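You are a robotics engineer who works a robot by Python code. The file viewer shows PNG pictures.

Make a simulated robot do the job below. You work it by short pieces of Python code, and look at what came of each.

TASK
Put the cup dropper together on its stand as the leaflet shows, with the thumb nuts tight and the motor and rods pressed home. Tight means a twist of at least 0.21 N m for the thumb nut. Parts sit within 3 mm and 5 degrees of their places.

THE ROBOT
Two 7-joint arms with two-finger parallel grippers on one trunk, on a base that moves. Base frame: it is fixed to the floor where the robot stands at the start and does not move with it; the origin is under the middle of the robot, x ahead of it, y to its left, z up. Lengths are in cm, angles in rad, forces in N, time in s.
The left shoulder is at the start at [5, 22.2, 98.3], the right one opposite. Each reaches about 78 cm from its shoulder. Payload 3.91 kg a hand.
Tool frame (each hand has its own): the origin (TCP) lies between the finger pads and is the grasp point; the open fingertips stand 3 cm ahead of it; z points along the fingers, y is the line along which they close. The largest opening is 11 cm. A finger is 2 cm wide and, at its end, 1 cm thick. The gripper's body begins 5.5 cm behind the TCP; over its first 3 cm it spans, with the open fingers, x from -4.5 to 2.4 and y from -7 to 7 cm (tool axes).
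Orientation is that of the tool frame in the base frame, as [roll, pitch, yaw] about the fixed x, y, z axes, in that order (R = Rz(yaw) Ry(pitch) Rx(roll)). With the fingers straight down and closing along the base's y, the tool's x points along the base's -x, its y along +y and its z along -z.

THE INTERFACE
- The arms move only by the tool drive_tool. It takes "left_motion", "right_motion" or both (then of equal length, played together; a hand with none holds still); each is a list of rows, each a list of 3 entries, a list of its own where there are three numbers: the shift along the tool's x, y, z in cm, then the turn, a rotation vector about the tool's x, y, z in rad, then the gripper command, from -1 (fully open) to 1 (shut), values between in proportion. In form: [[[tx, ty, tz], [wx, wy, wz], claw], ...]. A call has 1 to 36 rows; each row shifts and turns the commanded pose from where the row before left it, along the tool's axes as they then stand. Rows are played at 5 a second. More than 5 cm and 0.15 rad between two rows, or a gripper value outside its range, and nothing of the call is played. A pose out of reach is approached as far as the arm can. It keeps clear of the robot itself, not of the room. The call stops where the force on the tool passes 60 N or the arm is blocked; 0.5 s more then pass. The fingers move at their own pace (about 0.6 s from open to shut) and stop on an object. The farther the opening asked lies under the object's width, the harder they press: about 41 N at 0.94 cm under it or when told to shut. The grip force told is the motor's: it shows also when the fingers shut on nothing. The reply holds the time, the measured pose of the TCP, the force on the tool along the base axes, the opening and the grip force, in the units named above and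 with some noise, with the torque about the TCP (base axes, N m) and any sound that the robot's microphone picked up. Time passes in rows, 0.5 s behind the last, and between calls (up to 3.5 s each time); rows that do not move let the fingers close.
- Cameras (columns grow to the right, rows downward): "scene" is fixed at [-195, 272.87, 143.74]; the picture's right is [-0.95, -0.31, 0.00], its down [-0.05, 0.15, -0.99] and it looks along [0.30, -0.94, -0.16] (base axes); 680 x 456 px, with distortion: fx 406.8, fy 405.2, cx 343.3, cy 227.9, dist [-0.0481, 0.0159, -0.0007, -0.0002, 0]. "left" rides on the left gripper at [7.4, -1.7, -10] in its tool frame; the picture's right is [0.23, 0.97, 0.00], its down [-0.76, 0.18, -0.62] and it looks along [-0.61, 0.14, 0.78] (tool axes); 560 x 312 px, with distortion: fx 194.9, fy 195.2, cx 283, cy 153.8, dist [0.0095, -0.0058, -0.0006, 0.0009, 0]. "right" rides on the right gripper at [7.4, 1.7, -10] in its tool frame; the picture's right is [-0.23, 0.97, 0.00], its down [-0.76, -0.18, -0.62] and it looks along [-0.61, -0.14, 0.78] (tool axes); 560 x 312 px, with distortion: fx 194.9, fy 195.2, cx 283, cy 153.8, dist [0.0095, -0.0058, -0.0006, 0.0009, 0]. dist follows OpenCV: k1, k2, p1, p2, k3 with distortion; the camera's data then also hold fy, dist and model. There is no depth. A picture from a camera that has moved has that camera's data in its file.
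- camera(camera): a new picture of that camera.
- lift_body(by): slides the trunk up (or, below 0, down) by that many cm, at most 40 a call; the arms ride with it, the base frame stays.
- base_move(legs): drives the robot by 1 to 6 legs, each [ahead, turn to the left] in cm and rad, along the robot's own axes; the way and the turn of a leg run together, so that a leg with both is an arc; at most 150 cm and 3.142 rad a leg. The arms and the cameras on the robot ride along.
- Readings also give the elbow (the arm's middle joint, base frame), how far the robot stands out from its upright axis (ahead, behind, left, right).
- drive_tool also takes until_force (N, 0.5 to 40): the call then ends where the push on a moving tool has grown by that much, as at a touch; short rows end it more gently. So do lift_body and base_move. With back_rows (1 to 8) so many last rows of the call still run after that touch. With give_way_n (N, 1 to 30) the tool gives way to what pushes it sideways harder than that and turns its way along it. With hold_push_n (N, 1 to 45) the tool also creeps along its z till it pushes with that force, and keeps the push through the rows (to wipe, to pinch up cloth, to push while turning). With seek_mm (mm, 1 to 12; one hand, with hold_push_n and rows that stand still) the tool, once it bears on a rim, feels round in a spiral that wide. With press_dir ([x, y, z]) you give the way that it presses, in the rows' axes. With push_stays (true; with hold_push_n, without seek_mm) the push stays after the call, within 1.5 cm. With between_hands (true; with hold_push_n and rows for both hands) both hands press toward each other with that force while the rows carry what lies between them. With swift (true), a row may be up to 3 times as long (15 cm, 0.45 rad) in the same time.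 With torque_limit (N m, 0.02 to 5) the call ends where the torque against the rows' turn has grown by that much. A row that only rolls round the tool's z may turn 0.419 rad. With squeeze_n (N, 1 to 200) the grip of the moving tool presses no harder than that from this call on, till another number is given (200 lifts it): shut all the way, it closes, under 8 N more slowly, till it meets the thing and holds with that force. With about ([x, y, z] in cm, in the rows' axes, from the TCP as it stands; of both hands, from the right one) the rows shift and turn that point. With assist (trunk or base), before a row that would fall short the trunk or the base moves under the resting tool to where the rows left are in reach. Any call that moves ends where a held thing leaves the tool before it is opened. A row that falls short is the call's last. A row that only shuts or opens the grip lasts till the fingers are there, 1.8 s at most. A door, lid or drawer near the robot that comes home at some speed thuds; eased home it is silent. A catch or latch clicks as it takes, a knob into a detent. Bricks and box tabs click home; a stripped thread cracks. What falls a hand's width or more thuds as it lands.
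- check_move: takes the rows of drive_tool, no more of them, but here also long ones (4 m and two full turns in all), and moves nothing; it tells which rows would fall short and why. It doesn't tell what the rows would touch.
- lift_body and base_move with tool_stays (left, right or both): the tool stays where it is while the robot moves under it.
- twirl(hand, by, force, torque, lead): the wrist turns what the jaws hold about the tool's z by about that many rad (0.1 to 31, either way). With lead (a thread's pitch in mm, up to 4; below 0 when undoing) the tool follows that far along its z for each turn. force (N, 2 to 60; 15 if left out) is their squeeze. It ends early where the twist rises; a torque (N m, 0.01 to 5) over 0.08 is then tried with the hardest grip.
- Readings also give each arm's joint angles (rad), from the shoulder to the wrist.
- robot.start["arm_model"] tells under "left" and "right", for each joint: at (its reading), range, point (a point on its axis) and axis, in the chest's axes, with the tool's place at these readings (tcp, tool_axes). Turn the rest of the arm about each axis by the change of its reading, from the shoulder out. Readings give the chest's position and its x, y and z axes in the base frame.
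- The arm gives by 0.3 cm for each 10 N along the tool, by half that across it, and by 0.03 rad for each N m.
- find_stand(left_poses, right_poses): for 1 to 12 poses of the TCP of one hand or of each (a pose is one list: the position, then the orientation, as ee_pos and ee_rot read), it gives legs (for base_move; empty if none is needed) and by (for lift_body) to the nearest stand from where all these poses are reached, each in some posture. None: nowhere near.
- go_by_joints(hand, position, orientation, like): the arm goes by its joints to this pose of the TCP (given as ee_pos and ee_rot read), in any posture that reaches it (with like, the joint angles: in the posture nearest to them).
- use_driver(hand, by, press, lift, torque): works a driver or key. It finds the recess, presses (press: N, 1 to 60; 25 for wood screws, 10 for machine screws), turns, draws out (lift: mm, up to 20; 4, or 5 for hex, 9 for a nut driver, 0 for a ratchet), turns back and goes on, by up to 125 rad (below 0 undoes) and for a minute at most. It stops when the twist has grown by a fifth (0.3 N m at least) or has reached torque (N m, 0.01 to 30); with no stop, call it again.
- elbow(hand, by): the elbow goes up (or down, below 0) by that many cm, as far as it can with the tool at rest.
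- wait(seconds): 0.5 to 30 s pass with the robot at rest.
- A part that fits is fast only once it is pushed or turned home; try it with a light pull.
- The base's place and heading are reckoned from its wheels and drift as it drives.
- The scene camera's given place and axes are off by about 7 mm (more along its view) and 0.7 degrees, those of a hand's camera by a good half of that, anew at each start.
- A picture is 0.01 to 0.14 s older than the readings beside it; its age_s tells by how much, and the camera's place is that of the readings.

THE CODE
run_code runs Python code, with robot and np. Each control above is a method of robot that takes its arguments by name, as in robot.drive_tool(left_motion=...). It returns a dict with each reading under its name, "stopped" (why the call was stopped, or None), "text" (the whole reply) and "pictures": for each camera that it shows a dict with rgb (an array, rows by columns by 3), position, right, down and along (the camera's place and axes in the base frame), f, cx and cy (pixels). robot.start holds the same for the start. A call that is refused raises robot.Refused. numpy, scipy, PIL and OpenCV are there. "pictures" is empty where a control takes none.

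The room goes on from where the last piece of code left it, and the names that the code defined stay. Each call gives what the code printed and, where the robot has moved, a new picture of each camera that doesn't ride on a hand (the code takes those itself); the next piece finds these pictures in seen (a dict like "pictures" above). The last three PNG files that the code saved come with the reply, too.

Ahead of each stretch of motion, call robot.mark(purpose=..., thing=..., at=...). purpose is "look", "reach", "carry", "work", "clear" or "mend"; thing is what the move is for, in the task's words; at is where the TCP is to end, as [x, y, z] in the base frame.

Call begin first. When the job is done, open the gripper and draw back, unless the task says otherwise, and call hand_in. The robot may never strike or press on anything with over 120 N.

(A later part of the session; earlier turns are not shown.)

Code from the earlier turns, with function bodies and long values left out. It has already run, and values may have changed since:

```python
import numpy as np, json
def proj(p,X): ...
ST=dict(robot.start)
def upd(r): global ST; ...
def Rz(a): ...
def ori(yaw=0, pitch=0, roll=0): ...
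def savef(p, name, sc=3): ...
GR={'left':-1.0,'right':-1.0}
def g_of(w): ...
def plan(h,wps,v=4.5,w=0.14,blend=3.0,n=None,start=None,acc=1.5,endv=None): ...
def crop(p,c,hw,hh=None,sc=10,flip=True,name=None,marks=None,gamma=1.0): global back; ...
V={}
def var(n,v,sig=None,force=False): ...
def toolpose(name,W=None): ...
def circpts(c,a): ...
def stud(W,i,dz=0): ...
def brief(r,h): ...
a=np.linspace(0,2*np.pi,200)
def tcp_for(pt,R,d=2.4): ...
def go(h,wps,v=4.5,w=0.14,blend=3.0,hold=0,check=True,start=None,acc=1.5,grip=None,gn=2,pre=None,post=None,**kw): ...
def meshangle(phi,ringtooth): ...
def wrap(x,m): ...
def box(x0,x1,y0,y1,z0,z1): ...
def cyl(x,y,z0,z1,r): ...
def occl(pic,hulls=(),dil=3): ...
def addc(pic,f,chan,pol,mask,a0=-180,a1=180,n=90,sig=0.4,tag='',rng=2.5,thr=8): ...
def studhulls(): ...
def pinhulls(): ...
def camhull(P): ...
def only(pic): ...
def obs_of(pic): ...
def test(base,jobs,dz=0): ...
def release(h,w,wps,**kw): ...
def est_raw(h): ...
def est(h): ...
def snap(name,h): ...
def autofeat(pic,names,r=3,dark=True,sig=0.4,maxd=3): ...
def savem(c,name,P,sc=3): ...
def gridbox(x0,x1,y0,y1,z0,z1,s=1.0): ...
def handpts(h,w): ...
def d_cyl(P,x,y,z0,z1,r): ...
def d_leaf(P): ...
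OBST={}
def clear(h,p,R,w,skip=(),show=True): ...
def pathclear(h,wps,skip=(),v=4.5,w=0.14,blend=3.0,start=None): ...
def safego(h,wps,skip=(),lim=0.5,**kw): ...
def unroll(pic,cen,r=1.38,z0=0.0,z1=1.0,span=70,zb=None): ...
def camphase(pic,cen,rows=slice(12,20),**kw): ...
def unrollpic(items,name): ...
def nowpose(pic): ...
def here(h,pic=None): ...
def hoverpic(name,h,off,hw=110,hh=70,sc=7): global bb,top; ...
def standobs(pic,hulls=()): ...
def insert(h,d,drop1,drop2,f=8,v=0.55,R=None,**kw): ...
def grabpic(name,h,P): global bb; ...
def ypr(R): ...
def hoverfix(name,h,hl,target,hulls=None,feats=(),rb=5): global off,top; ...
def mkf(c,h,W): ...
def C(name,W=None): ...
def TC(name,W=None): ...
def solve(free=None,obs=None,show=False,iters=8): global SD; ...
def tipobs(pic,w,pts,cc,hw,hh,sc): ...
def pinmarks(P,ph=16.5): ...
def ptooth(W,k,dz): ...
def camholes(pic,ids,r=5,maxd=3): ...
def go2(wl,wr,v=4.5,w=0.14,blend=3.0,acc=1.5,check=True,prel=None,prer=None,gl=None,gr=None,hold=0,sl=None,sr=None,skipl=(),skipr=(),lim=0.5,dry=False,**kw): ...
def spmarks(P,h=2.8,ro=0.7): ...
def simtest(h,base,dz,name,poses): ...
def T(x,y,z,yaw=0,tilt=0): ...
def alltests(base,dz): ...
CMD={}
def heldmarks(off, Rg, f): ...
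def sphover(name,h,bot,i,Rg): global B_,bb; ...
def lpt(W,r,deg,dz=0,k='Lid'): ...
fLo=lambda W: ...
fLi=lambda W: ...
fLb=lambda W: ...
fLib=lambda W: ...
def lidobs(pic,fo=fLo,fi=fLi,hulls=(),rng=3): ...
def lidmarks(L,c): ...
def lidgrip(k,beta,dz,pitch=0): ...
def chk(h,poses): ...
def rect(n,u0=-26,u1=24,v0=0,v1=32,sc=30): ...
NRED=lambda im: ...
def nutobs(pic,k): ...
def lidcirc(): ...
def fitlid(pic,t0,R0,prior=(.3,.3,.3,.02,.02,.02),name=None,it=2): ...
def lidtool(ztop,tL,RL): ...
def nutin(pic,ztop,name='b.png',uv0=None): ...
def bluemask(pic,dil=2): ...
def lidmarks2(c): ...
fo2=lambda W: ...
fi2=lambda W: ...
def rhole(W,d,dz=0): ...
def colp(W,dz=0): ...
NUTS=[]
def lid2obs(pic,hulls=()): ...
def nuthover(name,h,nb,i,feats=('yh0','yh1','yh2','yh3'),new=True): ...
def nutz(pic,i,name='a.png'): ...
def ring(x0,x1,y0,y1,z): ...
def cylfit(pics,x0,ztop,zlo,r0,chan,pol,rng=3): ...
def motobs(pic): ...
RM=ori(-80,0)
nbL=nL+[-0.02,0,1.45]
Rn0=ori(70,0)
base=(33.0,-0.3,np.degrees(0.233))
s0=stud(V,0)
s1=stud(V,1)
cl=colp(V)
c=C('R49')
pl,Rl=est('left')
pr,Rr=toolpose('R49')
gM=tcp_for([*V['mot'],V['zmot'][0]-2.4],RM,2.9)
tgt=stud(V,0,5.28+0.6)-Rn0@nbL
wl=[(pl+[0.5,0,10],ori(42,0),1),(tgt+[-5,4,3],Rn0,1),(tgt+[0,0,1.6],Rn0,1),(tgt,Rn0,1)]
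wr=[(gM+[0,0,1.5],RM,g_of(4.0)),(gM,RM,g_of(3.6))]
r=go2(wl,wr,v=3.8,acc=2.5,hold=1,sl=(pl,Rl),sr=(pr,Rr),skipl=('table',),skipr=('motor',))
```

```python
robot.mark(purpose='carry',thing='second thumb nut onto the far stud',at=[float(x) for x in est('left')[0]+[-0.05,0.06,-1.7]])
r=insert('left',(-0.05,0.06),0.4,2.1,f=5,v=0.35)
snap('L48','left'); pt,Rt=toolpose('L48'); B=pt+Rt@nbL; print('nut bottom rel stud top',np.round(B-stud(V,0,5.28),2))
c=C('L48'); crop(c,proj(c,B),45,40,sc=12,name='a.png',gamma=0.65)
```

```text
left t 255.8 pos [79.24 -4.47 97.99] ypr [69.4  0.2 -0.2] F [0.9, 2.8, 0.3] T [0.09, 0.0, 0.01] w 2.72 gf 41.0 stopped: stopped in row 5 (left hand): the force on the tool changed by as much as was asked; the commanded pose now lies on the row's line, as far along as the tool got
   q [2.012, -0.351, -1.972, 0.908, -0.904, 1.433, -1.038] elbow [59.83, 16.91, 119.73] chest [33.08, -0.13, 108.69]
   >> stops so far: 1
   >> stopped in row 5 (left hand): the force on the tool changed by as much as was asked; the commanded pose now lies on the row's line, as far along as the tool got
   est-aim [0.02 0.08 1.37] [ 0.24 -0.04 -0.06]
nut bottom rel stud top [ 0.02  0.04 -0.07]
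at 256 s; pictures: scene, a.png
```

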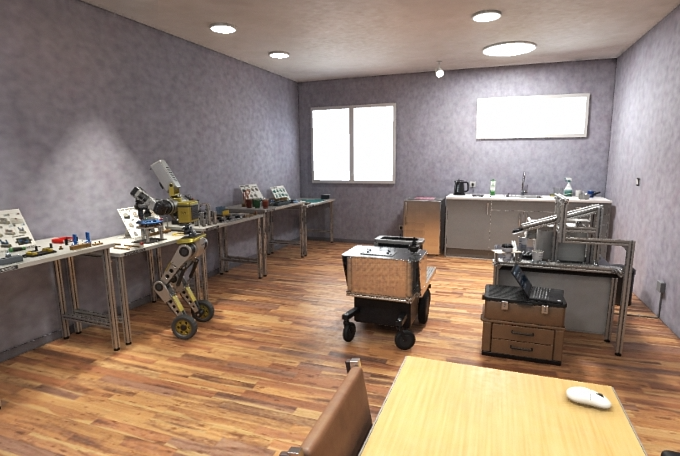

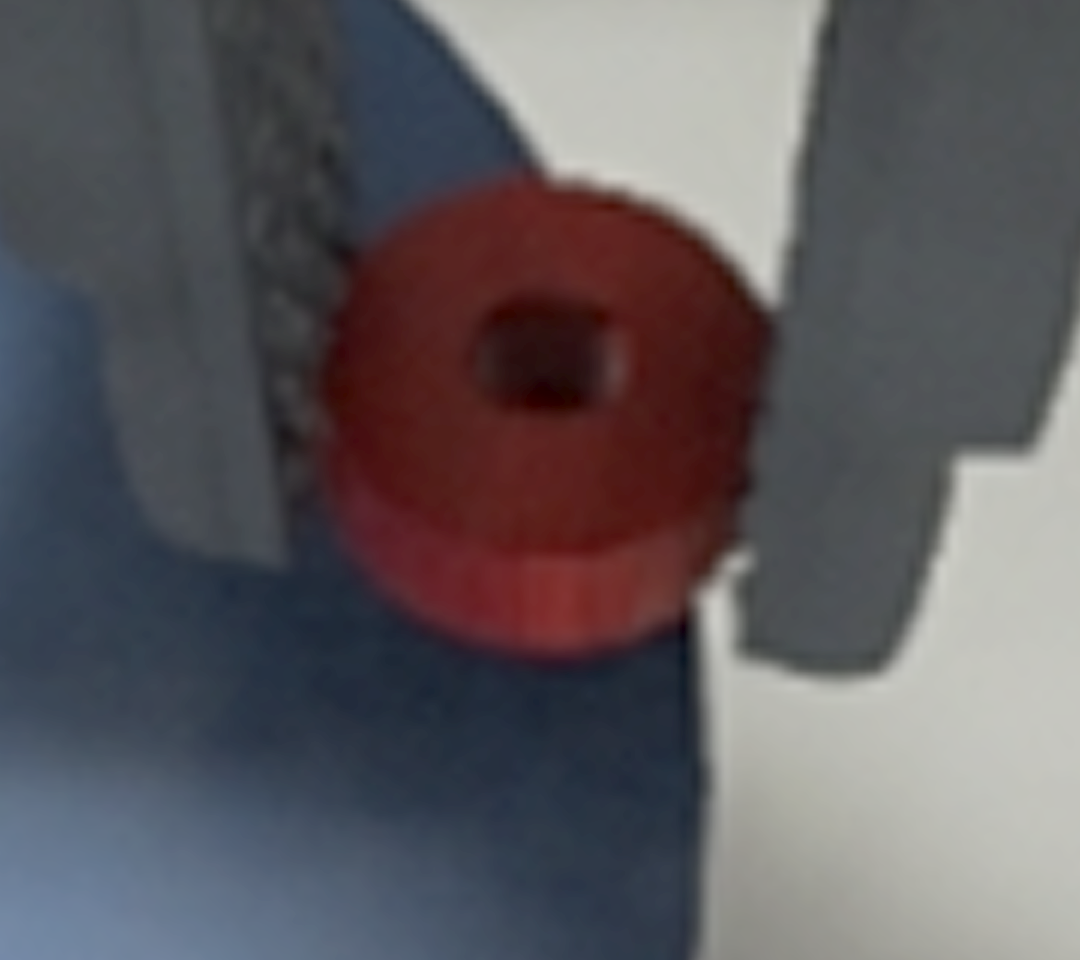

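```python
robot.mark(purpose='carry',thing='second thumb nut onto the far stud',at=[float(x) for x in est('left')[0]+[0.03,0.1,-1.0]])
r=insert('left',(0.03,0.10),0.05,1.4,f=7,v=0.3)
snap('L49','left'); pt,Rt=toolpose('L49'); B=pt+Rt@nbL; print('nut bottom rel stud top',np.round(B-stud(V,0,5.28),2))
c=C('L49'); crop(c,proj(c,B),45,40,sc=12,name='a.png',gamma=0.65)
```

```text
left t 257.7 pos [79.36 -4.41 96.92] ypr [69.5 -0.1 -0.1] F [0.3, 0.3, 0.2] T [0.03, 0.03, 0.03] w 2.72 gf 41.3 stopped: stopped in row 6 (left hand): the force on the tool changed by as much as was asked; the commanded pose now lies on the row's line, as far along as the tool got
   q [1.995, -0.344, -1.979, 0.923, -0.915, 1.412, -1.033] elbow [59.97, 17.15, 119.39] chest [33.06, -0.15, 108.68]
   >> stops so far: 1
   >> stopped in row 6 (left hand): the force on the tool changed by as much as was asked; the commanded pose now lies on the row's line, as far along as the tool got
   est-aim [ 0.02 -0.08  0.43] [-0.22  0.11  0.08]
nut bottom rel stud top [ 0.07  0.04 -1.04]
at 258 s; pictures: scene, a.png
```

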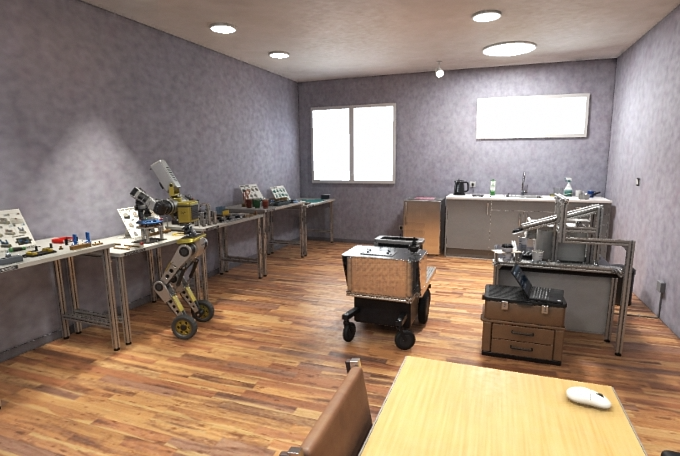

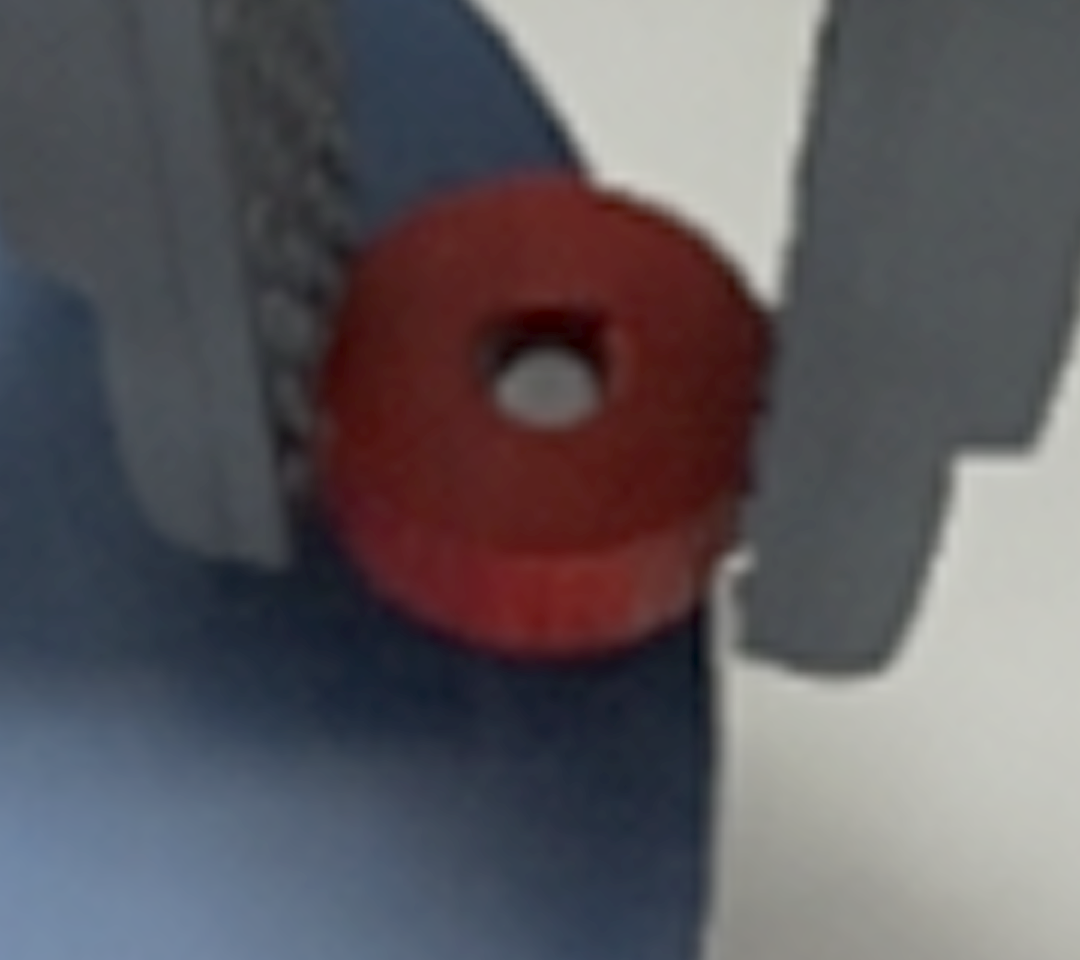

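```python
def tw(h,by=31,tq=0.3,lead=1.25):
    r=robot.twirl(hand=h,by=by,force=15,torque=tq,lead=lead); upd(r); CMD[h]=None; oth='right' if h=='left' else 'left'
    print('\n'.join(l for l in r['text'].split('\n') if not l.startswith((oth,'trunk','stands','chest a')))); GR[h]=g_of(ST[h+'_gripper_width']); return r
robot.mark(purpose='work',thing='second thumb nut: screw down tight',at=[float(x) for x in stud(V,0,7.1)])
o=g_of(3.5); r=upd(robot.drive_tool(left_motion=[[[0,0,0],[0,0,0],o],[[-0.24,0,0.05],[0,0,0],o]])); GR['left']=o; print(np.round(est('left')[0]-stud(V,0),2))
r=tw('left')
s=stud(V,0); snap('L50','left'); pt,Rt=toolpose('L50'); print(np.round(pt-s,2),np.round(ypr(Rt),1)); lid2obs('L50',[cyl(s[0],s[1],93,95,1.6)]); solve(); nutz('L50',0); savef(C('L50'),'b.png')
```

```text
[0.04 0.06 7.54]
time: 323.5
left_ee_pos: [79.35, -4.19, 96.5]
left_ee_rot: [3.137, 0.0, 2.769]
left_wrist_force: [-0.2, -0.4, 0.6]
left_mean force: [0.0, -0.01, 0.14]
left_ft_torque: [-0.01, 0.0, -0.01]
left_gripper_width: 4.39
left_grasp_force: 0.0
left_joint angles: [1.747, -0.297, -1.578, 0.922, -1.405, 1.628, -2.525]
left_elbow: [61.83, 18.51, 113.56]
robot x, y, heading: [32.98, -0.31, 0.233]
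chest position: [33.06, -0.15, 108.69]
stops so far: 1
fingers rolled: 13.09
strokes: 9
[-0.04  0.04  7.11] [-21.2  -0.    0.3]
L50 rim 16 0 45 [-0.3  0.2] 315 [-0.5  0.2] 
L50 nut top over lid 1.7 r 1.39 stud top over lid 1.56
at 324 s; pictures: scene, a.png, b.png
```

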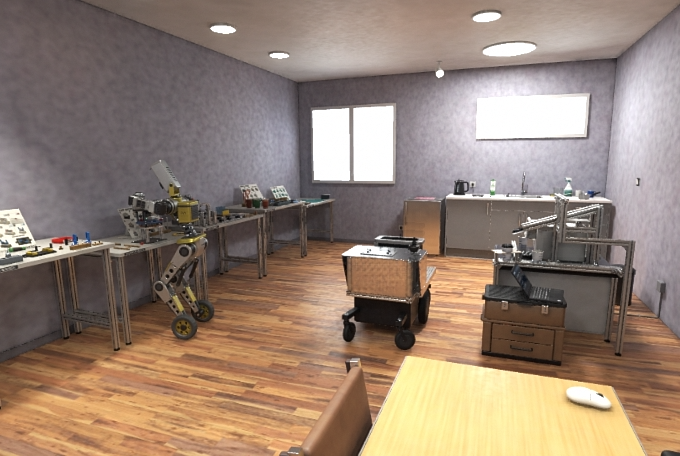

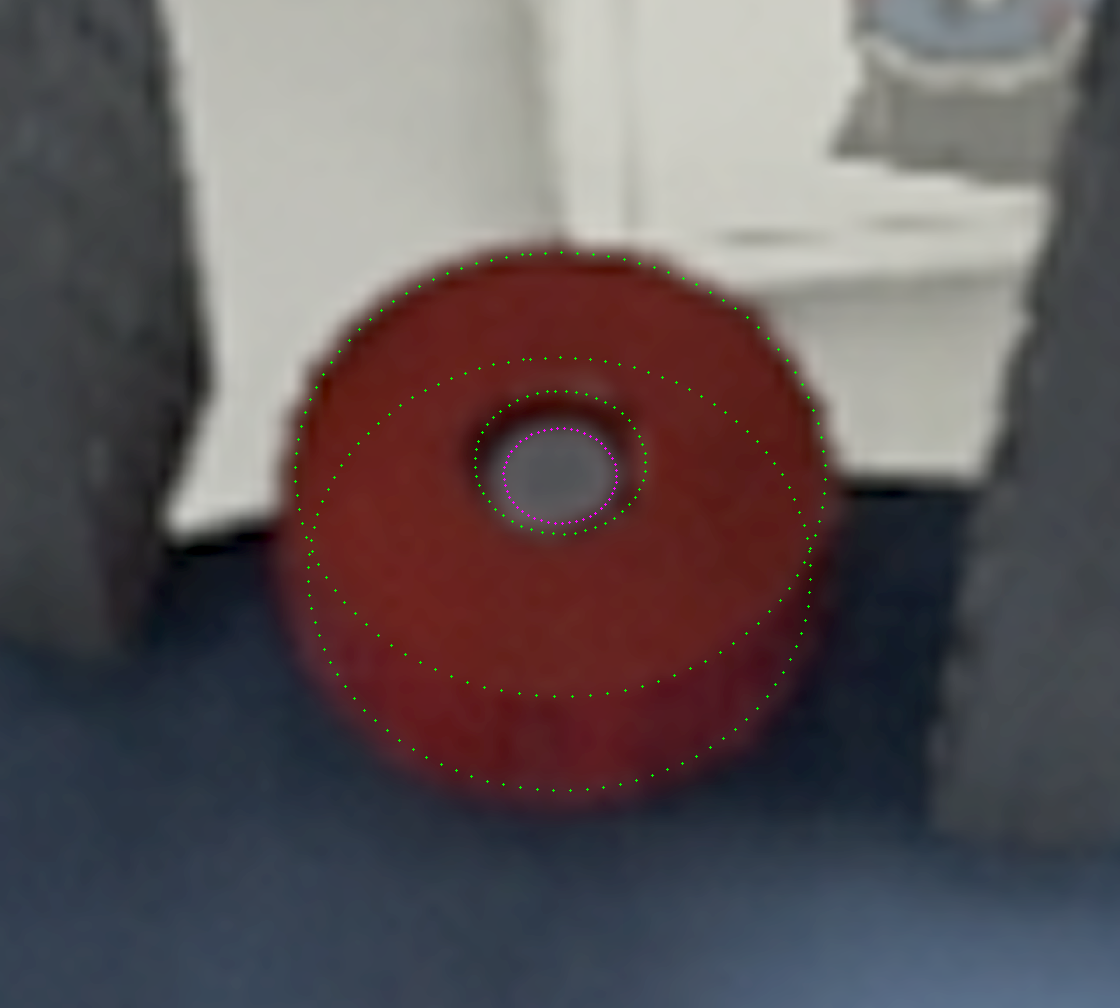

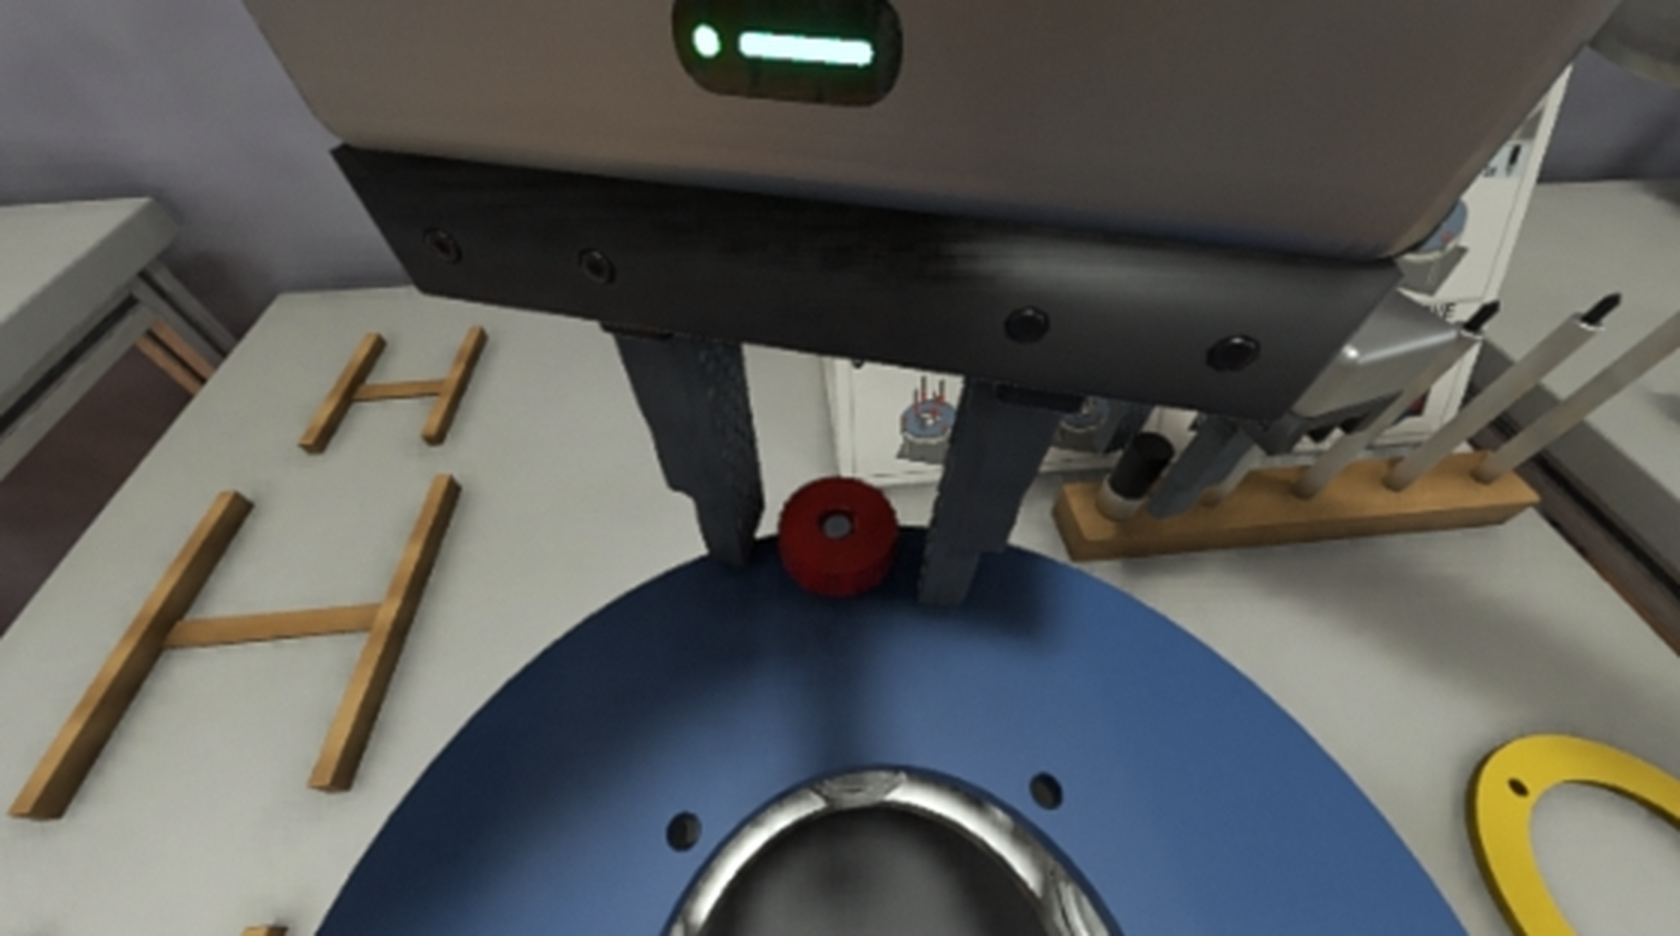

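```python
robot.mark(purpose='work',thing='second thumb nut: screw down tight',at=[float(x) for x in stud(V,0,6.9)])
r=tw('left')
s=stud(V,0); snap('L51','left'); pt,Rt=toolpose('L51'); print(np.round(pt-s,2),np.round(ypr(Rt),1)); lid2obs('L51',[cyl(s[0],s[1],93,95,1.6)]); solve(); nutz('L51',0)
```

```text
time: 396.2
left_ee_pos: [79.3, -4.18, 96.33]
left_ee_rot: [3.141, 0.009, -2.172]
left_wrist_force: [0.6, -0.4, -0.1]
left_mean force: [-0.04, -0.13, -0.03]
left_ft_torque: [0.01, 0.01, 0.02]
left_gripper_width: 4.38
left_grasp_force: 0.0
left_joint angles: [1.733, -0.295, -1.567, 0.932, -1.429, 1.632, -1.178]
left_elbow: [61.91, 18.99, 113.37]
robot x, y, heading: [32.98, -0.31, 0.233]
chest position: [33.06, -0.15, 108.69]
stops so far: 1
fingers rolled: 13.98
strokes: 8
stopped: the twist at the wrist rose to the torque asked for
[-0.06 -0.    6.88] [55.6  0.5  0.1]
L51 rim 21 29 45 [-0.3  0.6] 135 [0.1 0.7] 315 [-0.7  0.6] 
L51 nut top over lid 1.47 r 1.44 stud top over lid 1.55
at 396 s; pictures: scene, a.png
```

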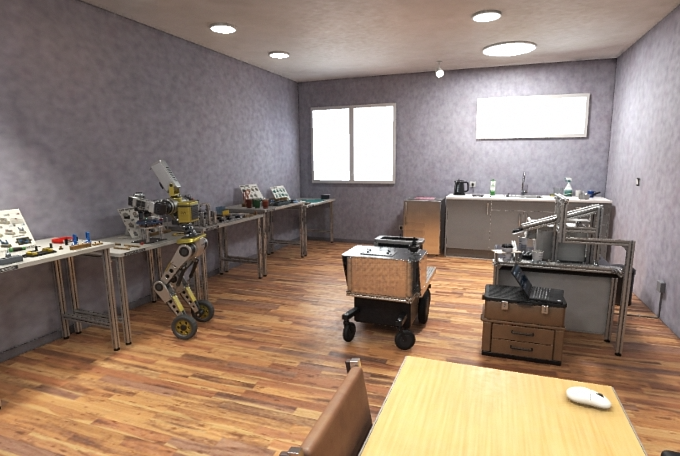

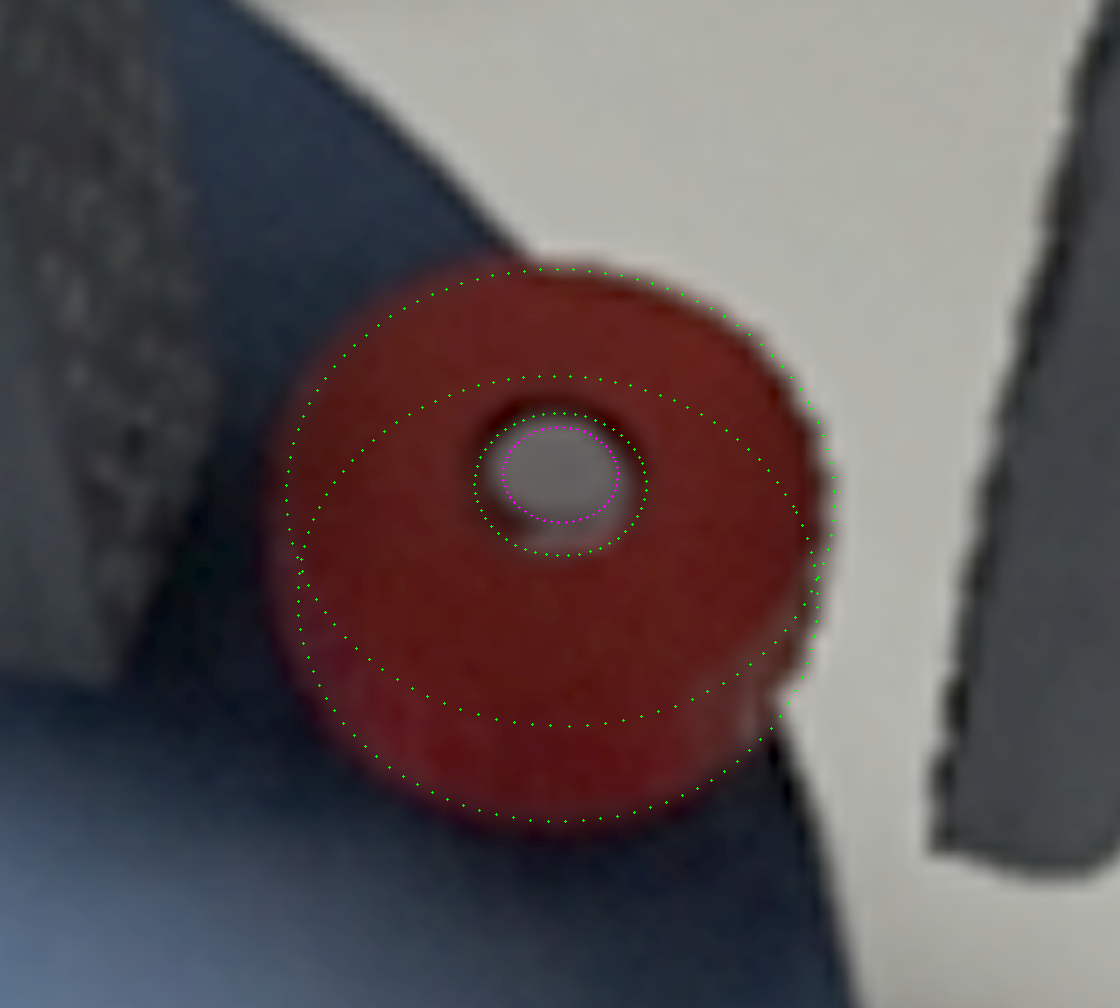

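```python
NUTS.append(0); s=stud(V,0); OBST['nut0']=(s[0],s[1],93,94.7,1.5)
pl,Rl=est('left')
for yaw in(-30,-40,-50,-60):
    for pit in(10,14,18,22):
        R=ori(yaw,pit); g=tcp_for([*V['nB'],76.06+0.45],R,2.9); g[:2]+=0.1*R[:2,0]
        print(yaw,pit,clear('left',g,R,4.2,('nutB',))[:3],chk('left',[(pl+[0,0,4],Rl),(g+[-3,4,20],R),(g-8*R[:,2],R),(g,R)])[:150] if pit==14 or pit==18 else '')
```

```text
-30 10 [(-1.55, 'plate'), (-0.83, 'lidS'), (0.47, 'stud1')] 
-30 14 [(-0.97, 'plate'), (-0.16, 'lidS'), (0.47, 'table')] ok
-30 18 [(-0.37, 'plate'), (0.41, 'table'), (0.68, 'lidS')] ok
-30 22 [(0.24, 'plate'), (0.34, 'table'), (1.31, 'lidS')] 
-40 10 [(-0.53, 'plate'), (0.04, 'lidS'), (0.54, 'table')] 
-40 14 [(0.1, 'plate'), (0.47, 'table'), (0.95, 'lidS')] ok
-40 18 [(0.41, 'table'), (0.74, 'plate'), (1.63, 'lidS')] ok
-40 22 [(0.34, 'table'), (1.39, 'plate'), (2.44, 'lidS')] 
-50 10 [(0.54, 'table'), (0.64, 'plate'), (1.22, 'lidS')] 
-50 14 [(0.47, 'table'), (1.28, 'plate'), (1.99, 'lidS')] ok
-50 18 [(0.41, 'table'), (1.93, 'plate'), (2.78, 'lidS')] ok
-50 22 [(0.34, 'table'), (2.59, 'plate'), (3.62, 'lidS')] 
-60 10 [(0.54, 'table'), (1.52, 'plate'), (2.07, 'lidS')] 
-60 14 [(0.47, 'table'), (2.16, 'plate'), (2.83, 'lidS')] ok
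-60 18 [(0.41, 'table'), (2.8, 'plate'), (3.64, 'lidS')] ok
-60 22 [(0.34, 'table'), (3.46, 'plate'), (4.49, 'lidS')]
at 396 s; pictures: scene
```

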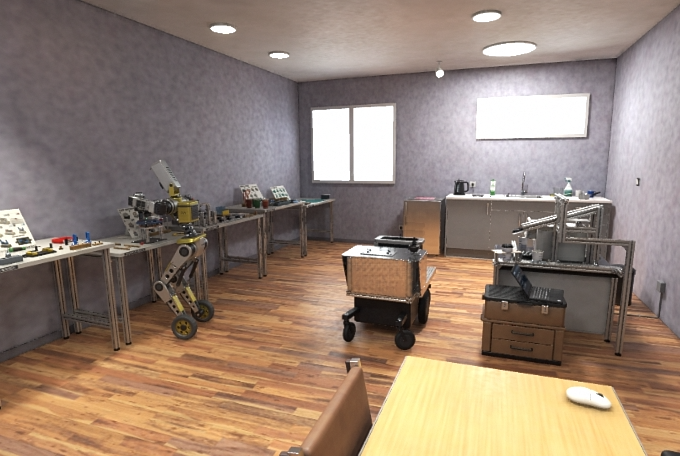

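```python
RnB=ori(-55,14); gB=tcp_for([*V['nB'],76.06+0.55],RnB,2.9); gB[:2]+=0.1*RnB[:2,0]; ax=RnB[:,2]; o=GR['left']; o5=g_of(4.8)
wl=[(pl+[0,0,3.5],Rl,o),(pl+[-9,13,4.5],ori(-5,5),o5),(gB-19*ax+[-0.8,1.5,0],RnB,o5),(gB-9*ax+[-0.4,0.7,0],RnB,o5),(gB-2*ax,RnB,o5),(gB,RnB,g_of(4.4))]
rows,seq=plan('left',wl,3.6,0.14,2.5,start=(pl,Rl),acc=3); print(len(rows))
for p,R,g_ in seq: print(np.round(p,1),clear('left',p,R,(1-g_)*5.5,('nutB','nut0'))[:2],end=' | ')
print(robot.check_move(left_motion=rows)['text'][:300])
```

```text
24
[79.4 -4.3 96.8] [(0.69, 'lidS'), (1.71, 'stud0')] | [79.3 -4.3 98.5] [(1.78, 'stud0'), (2.32, 'lidS')] | [78.8 -3.5 99.8] [(2.17, 'stud0'), (3.62, 'lidS')] | [ 77.6  -1.8 100. ] [(2.22, 'stud0'), (3.78, 'lidS')] | [ 76.5  -0.2 100.1] [(2.75, 'stud0'), (3.89, 'lidS')] | [ 75.4   1.5 100.2] [(4.0, 'lidS'), (4.17, 'stud0')] | [ 74.2   3.1 100.4] [(4.12, 'lidS'), (5.85, 'stud0')] | [ 73.1   4.8 100.5] [(4.25, 'lidS'), (6.85, 'stud1')] | [ 71.9   6.5 100.6] [(4.4, 'lidS'), (6.29, 'stud1')] | [ 70.7   8.1 100.7] [(4.49, 'lidS'), (5.01, 'stud1')] | [ 69.4   9.6 100.5] [(3.85, 'stud1'), (4.25, 'lidS')] | [ 68.1  10.8 100. ] [(3.54, 'stud1'), (4.02, 'lidS')] | [66.7 12.1 99.6] [(3.98, 'stud1'), (4.14, 'lidS')] | [65.4 13.4 99.1] [(4.86, 'stud1'), (4.96, 'lidS')] | [64.  14.7 98.7] [(6.35, 'lidS'), (6.45, 'stud1')] | [62.6 16.  98.2] [(8.14, 'lidS'), (8.44, 'stud1')] | [61.8 16.8 97.1] [(9.18, 'lidS'), (9.74, 'stud1')] | [62.1 16.1 94.1] [(8.36, 'lidS'), (8.46, 'plate')] | [62.7 15.2 90.9] [(7.04, 'stud1'), (7.1, 'plate')] | [63.3 14.2 87.6] [(4.79, 'lidS'), (5.43, 'stud1')] | [64.  13.2 84.3] [(3.5, 'lidS'), (3.61, 'plate')] | [64.5 12.4 81.6] [(2.4, 'plate'), (2.77, 'table')] | [64.8 12.  80. ] [(1.13, 'table'), (1.91, 'plate')] | [64.9 11.9 79.4] [(0.57,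 'table'), (1.77, 'plate')] | every row is in reach
at 396 s; pictures: scene
```

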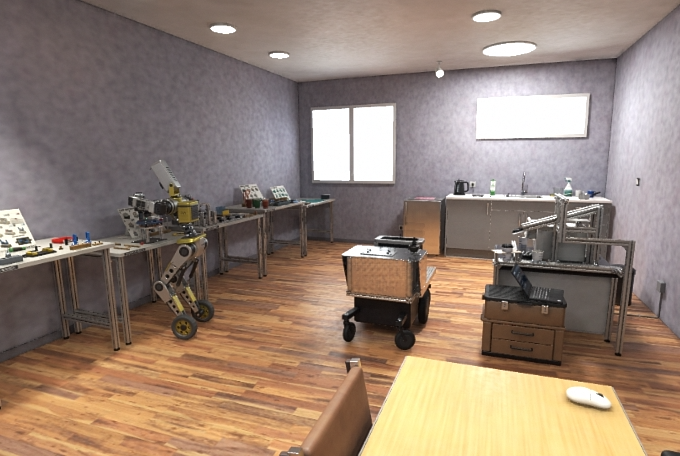

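```python
robot.mark(purpose='reach',thing='third thumb nut',at=[float(x) for x in gB])
r=go('left',wl,v=3.6,w=0.14,blend=2.5,acc=3,hold=1,grip=1,start=(pl,Rl))
snap('L52','left'); c=C('L52'); P,nL=nutin('L52',77.48,uv0=proj(c,V['nutB'])); print(P,nL); savef(c,'a.png')
```

```text
left t 402.1 pos [64.96 11.98 79.36] ypr [-55.4  13.8  -0.2] F [-0.3, -0.4, 0.0] T [0.02, -0.01, 0.01] w 2.75 gf 40.9 stopped: None
   q [1.234, 0.6, -1.62, 2.114, -2.012, 1.285, -2.798] elbow [52.88, 42.56, 100.45] chest [33.03, -0.27, 108.86]
   >> stops so far: 1
   est-aim [ 0.1   0.05 -0.06] [ 0.17  0.18 -0.29]
[65.39102005 11.24208936 77.48      ] [-0.35457134 -0.0620113   2.0282907 ]
at 402 s; pictures: scene, b.png, a.png
```

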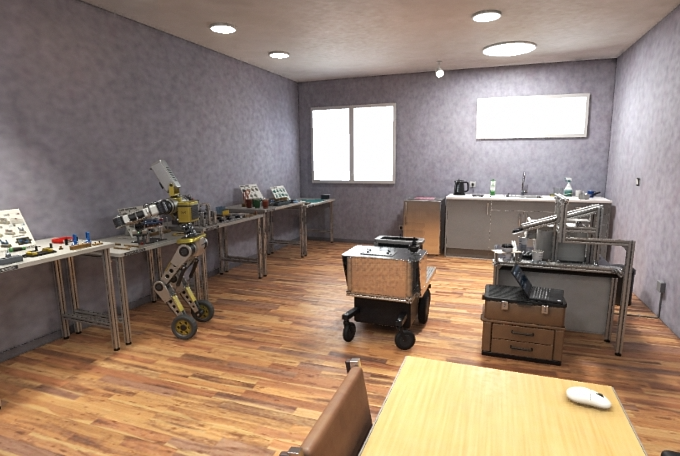

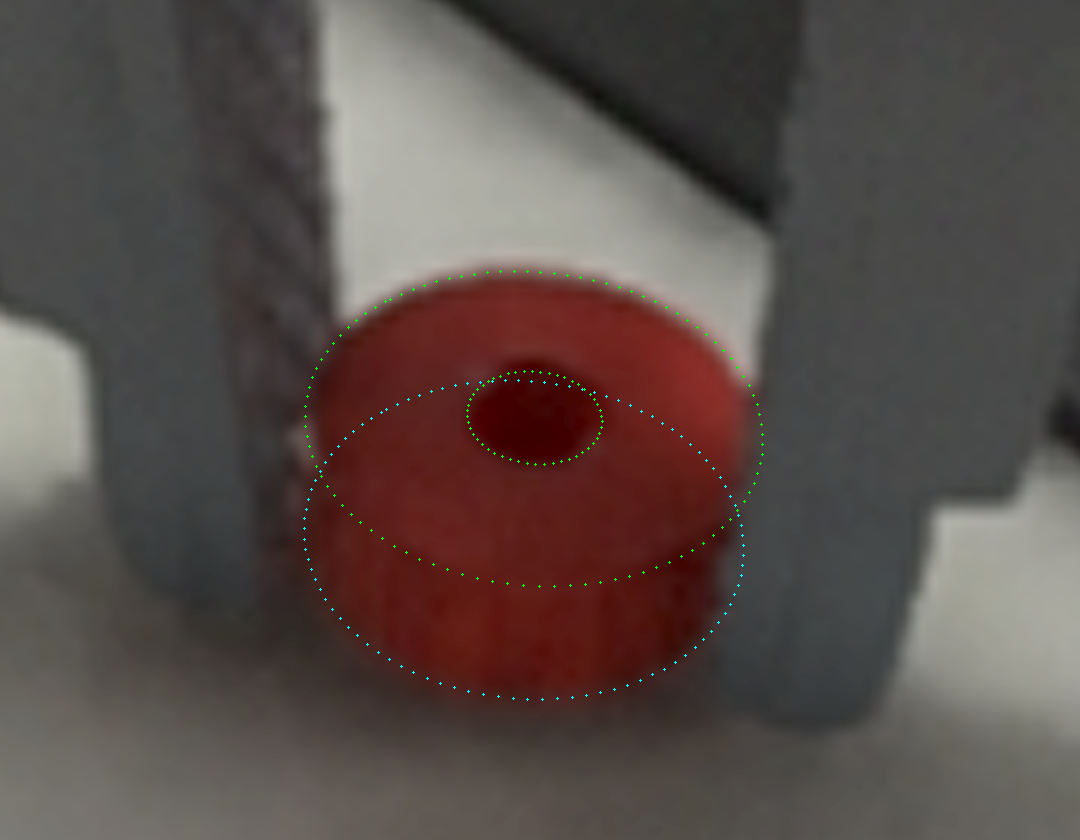

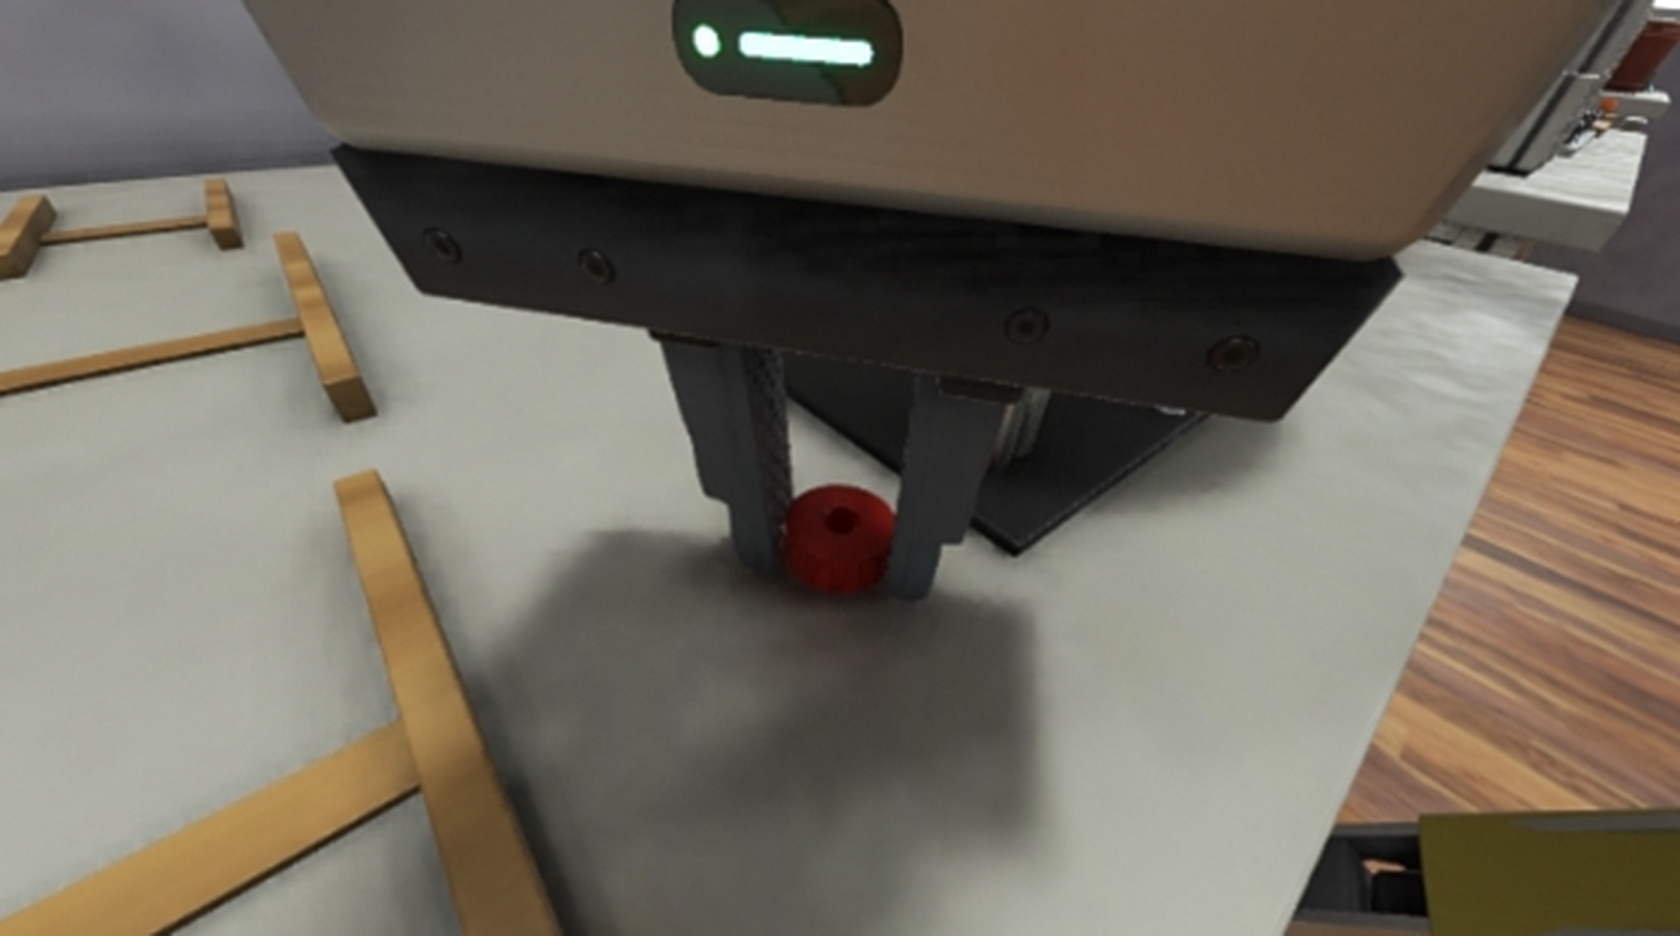

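```python
OBST.pop('nutB'); pt,Rt=toolpose('L52'); axn=Rt.T@np.array([0,0,-1.]); nbL=nL+1.45*axn+np.array([-0.02,0.03,0])
pl,Rl=est('left'); Rn1=Rz(25-ypr(Rt)[0])@Rt; tgt=stud(V,1,5.28+0.6)-Rn1@nbL; ax=Rl[:,2]
wl=[(pl-8*ax+[-0.4,0.7,0],Rl,1),(pl-15*ax+[-1,1.5,0],Rz(5)@Rl,1),(tgt+[-2,6,2.5],Rz(-25)@Rn1,1),(tgt+[0,0,1.6],Rn1,1),(tgt,Rn1,1)]
rows,seq=plan('left',wl,3.6,0.14,2.5,start=(pl,Rl),acc=2.5); print(len(rows))
for p,R,g_ in seq: print(np.round(p,1),clear('left',p,R,2.75,('table',))[:1],end=' | ')
print(robot.check_move(left_motion=rows)['text'][:300])
```

```text
17
[64.8 12.2 80. ] [(1.99, 'plate')] | [64.5 12.7 82.1] [(2.7, 'plate')] | [63.9 13.7 85.2] [(3.94, 'lidS')] | [63.2 14.7 88.5] [(5.34, 'lidS')] | [62.5 15.7 91.7] [(7.7, 'stud1')] | [62.  16.  94.2] [(8.18, 'lidS')] | [62.1 15.2 95.4] [(7.2, 'lidS')] | [62.2 14.2 96.5] [(6.19, 'lidS')] | [62.3 13.3 97.7] [(5.46, 'lidS')] | [62.4 12.4 98.8] [(5.02, 'stud1')] | [62.5 11.5 99.9] [(4.66, 'stud1')] | [ 62.6  10.4 100.8] [(4.52, 'stud1')] | [ 63.1   8.7 100.8] [(3.59, 'stud1')] | [ 63.8   6.8 100.6] [(2.79, 'stud1')] | [ 64.3   5.2 100.1] [(2.39, 'stud1')] | [64.6  4.5 99.3] [(1.86, 'stud1')] | [64.6  4.5 98.6] [(1.33, 'stud1')] | every row is in reach
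at 402 s; pictures: scene
```

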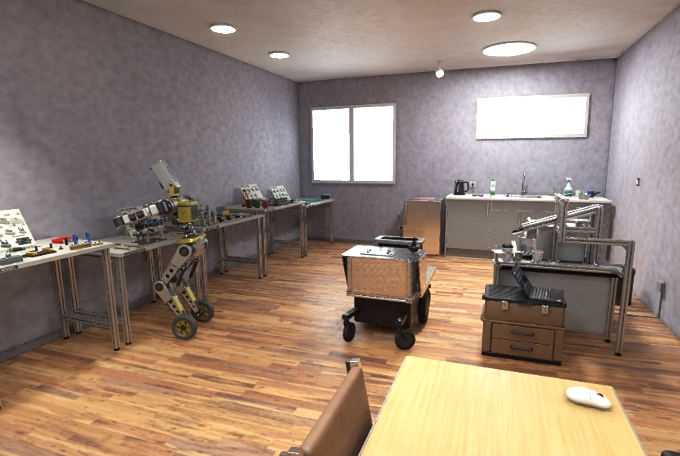

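```python
robot.mark(purpose='carry',thing='third thumb nut over the last stud',at=[float(x) for x in tgt])
r=go('left',wl,v=3.6,w=0.14,blend=2.5,acc=2.5,hold=1,start=(pl,Rl))
d=nuthover('L53','left',nbL,1); savef(C('L53'),'b.png')
```

```text
left t 405.9 pos [64.44  4.44 98.53] ypr [25.1 14.1 -0.4] F [-0.3, 0.4, 0.6] T [-0.02, 0.01, 0.02] w 2.75 gf 41.8 stopped: None
   q [1.801, 0.147, -1.466, 2.005, -1.522, 1.709, -1.08] elbow [60.44, 31.66, 115.62] chest [33.01, -0.31, 108.7]
   >> stops so far: 1
   est-aim [-0.1  -0.08 -0.1 ] [-0.14 -0.29  0.22]
L53 rim 30 13 45 [-0.5 -0.1] 135 [-0.9 -0.1] 315 [-0.4 -0.1] 

need [0.13 0.04] over stud 0.52 pose-cmd [-0.15 -0.03 -0.08] [25.3 14.  -0.3] pic [-0.04  0.03  0.02] lid [ 6.9787e+01 -3.8630e+00  9.3132e+01 -4.8000e-02]
at 406 s; pictures: scene, a.png, b.png
```

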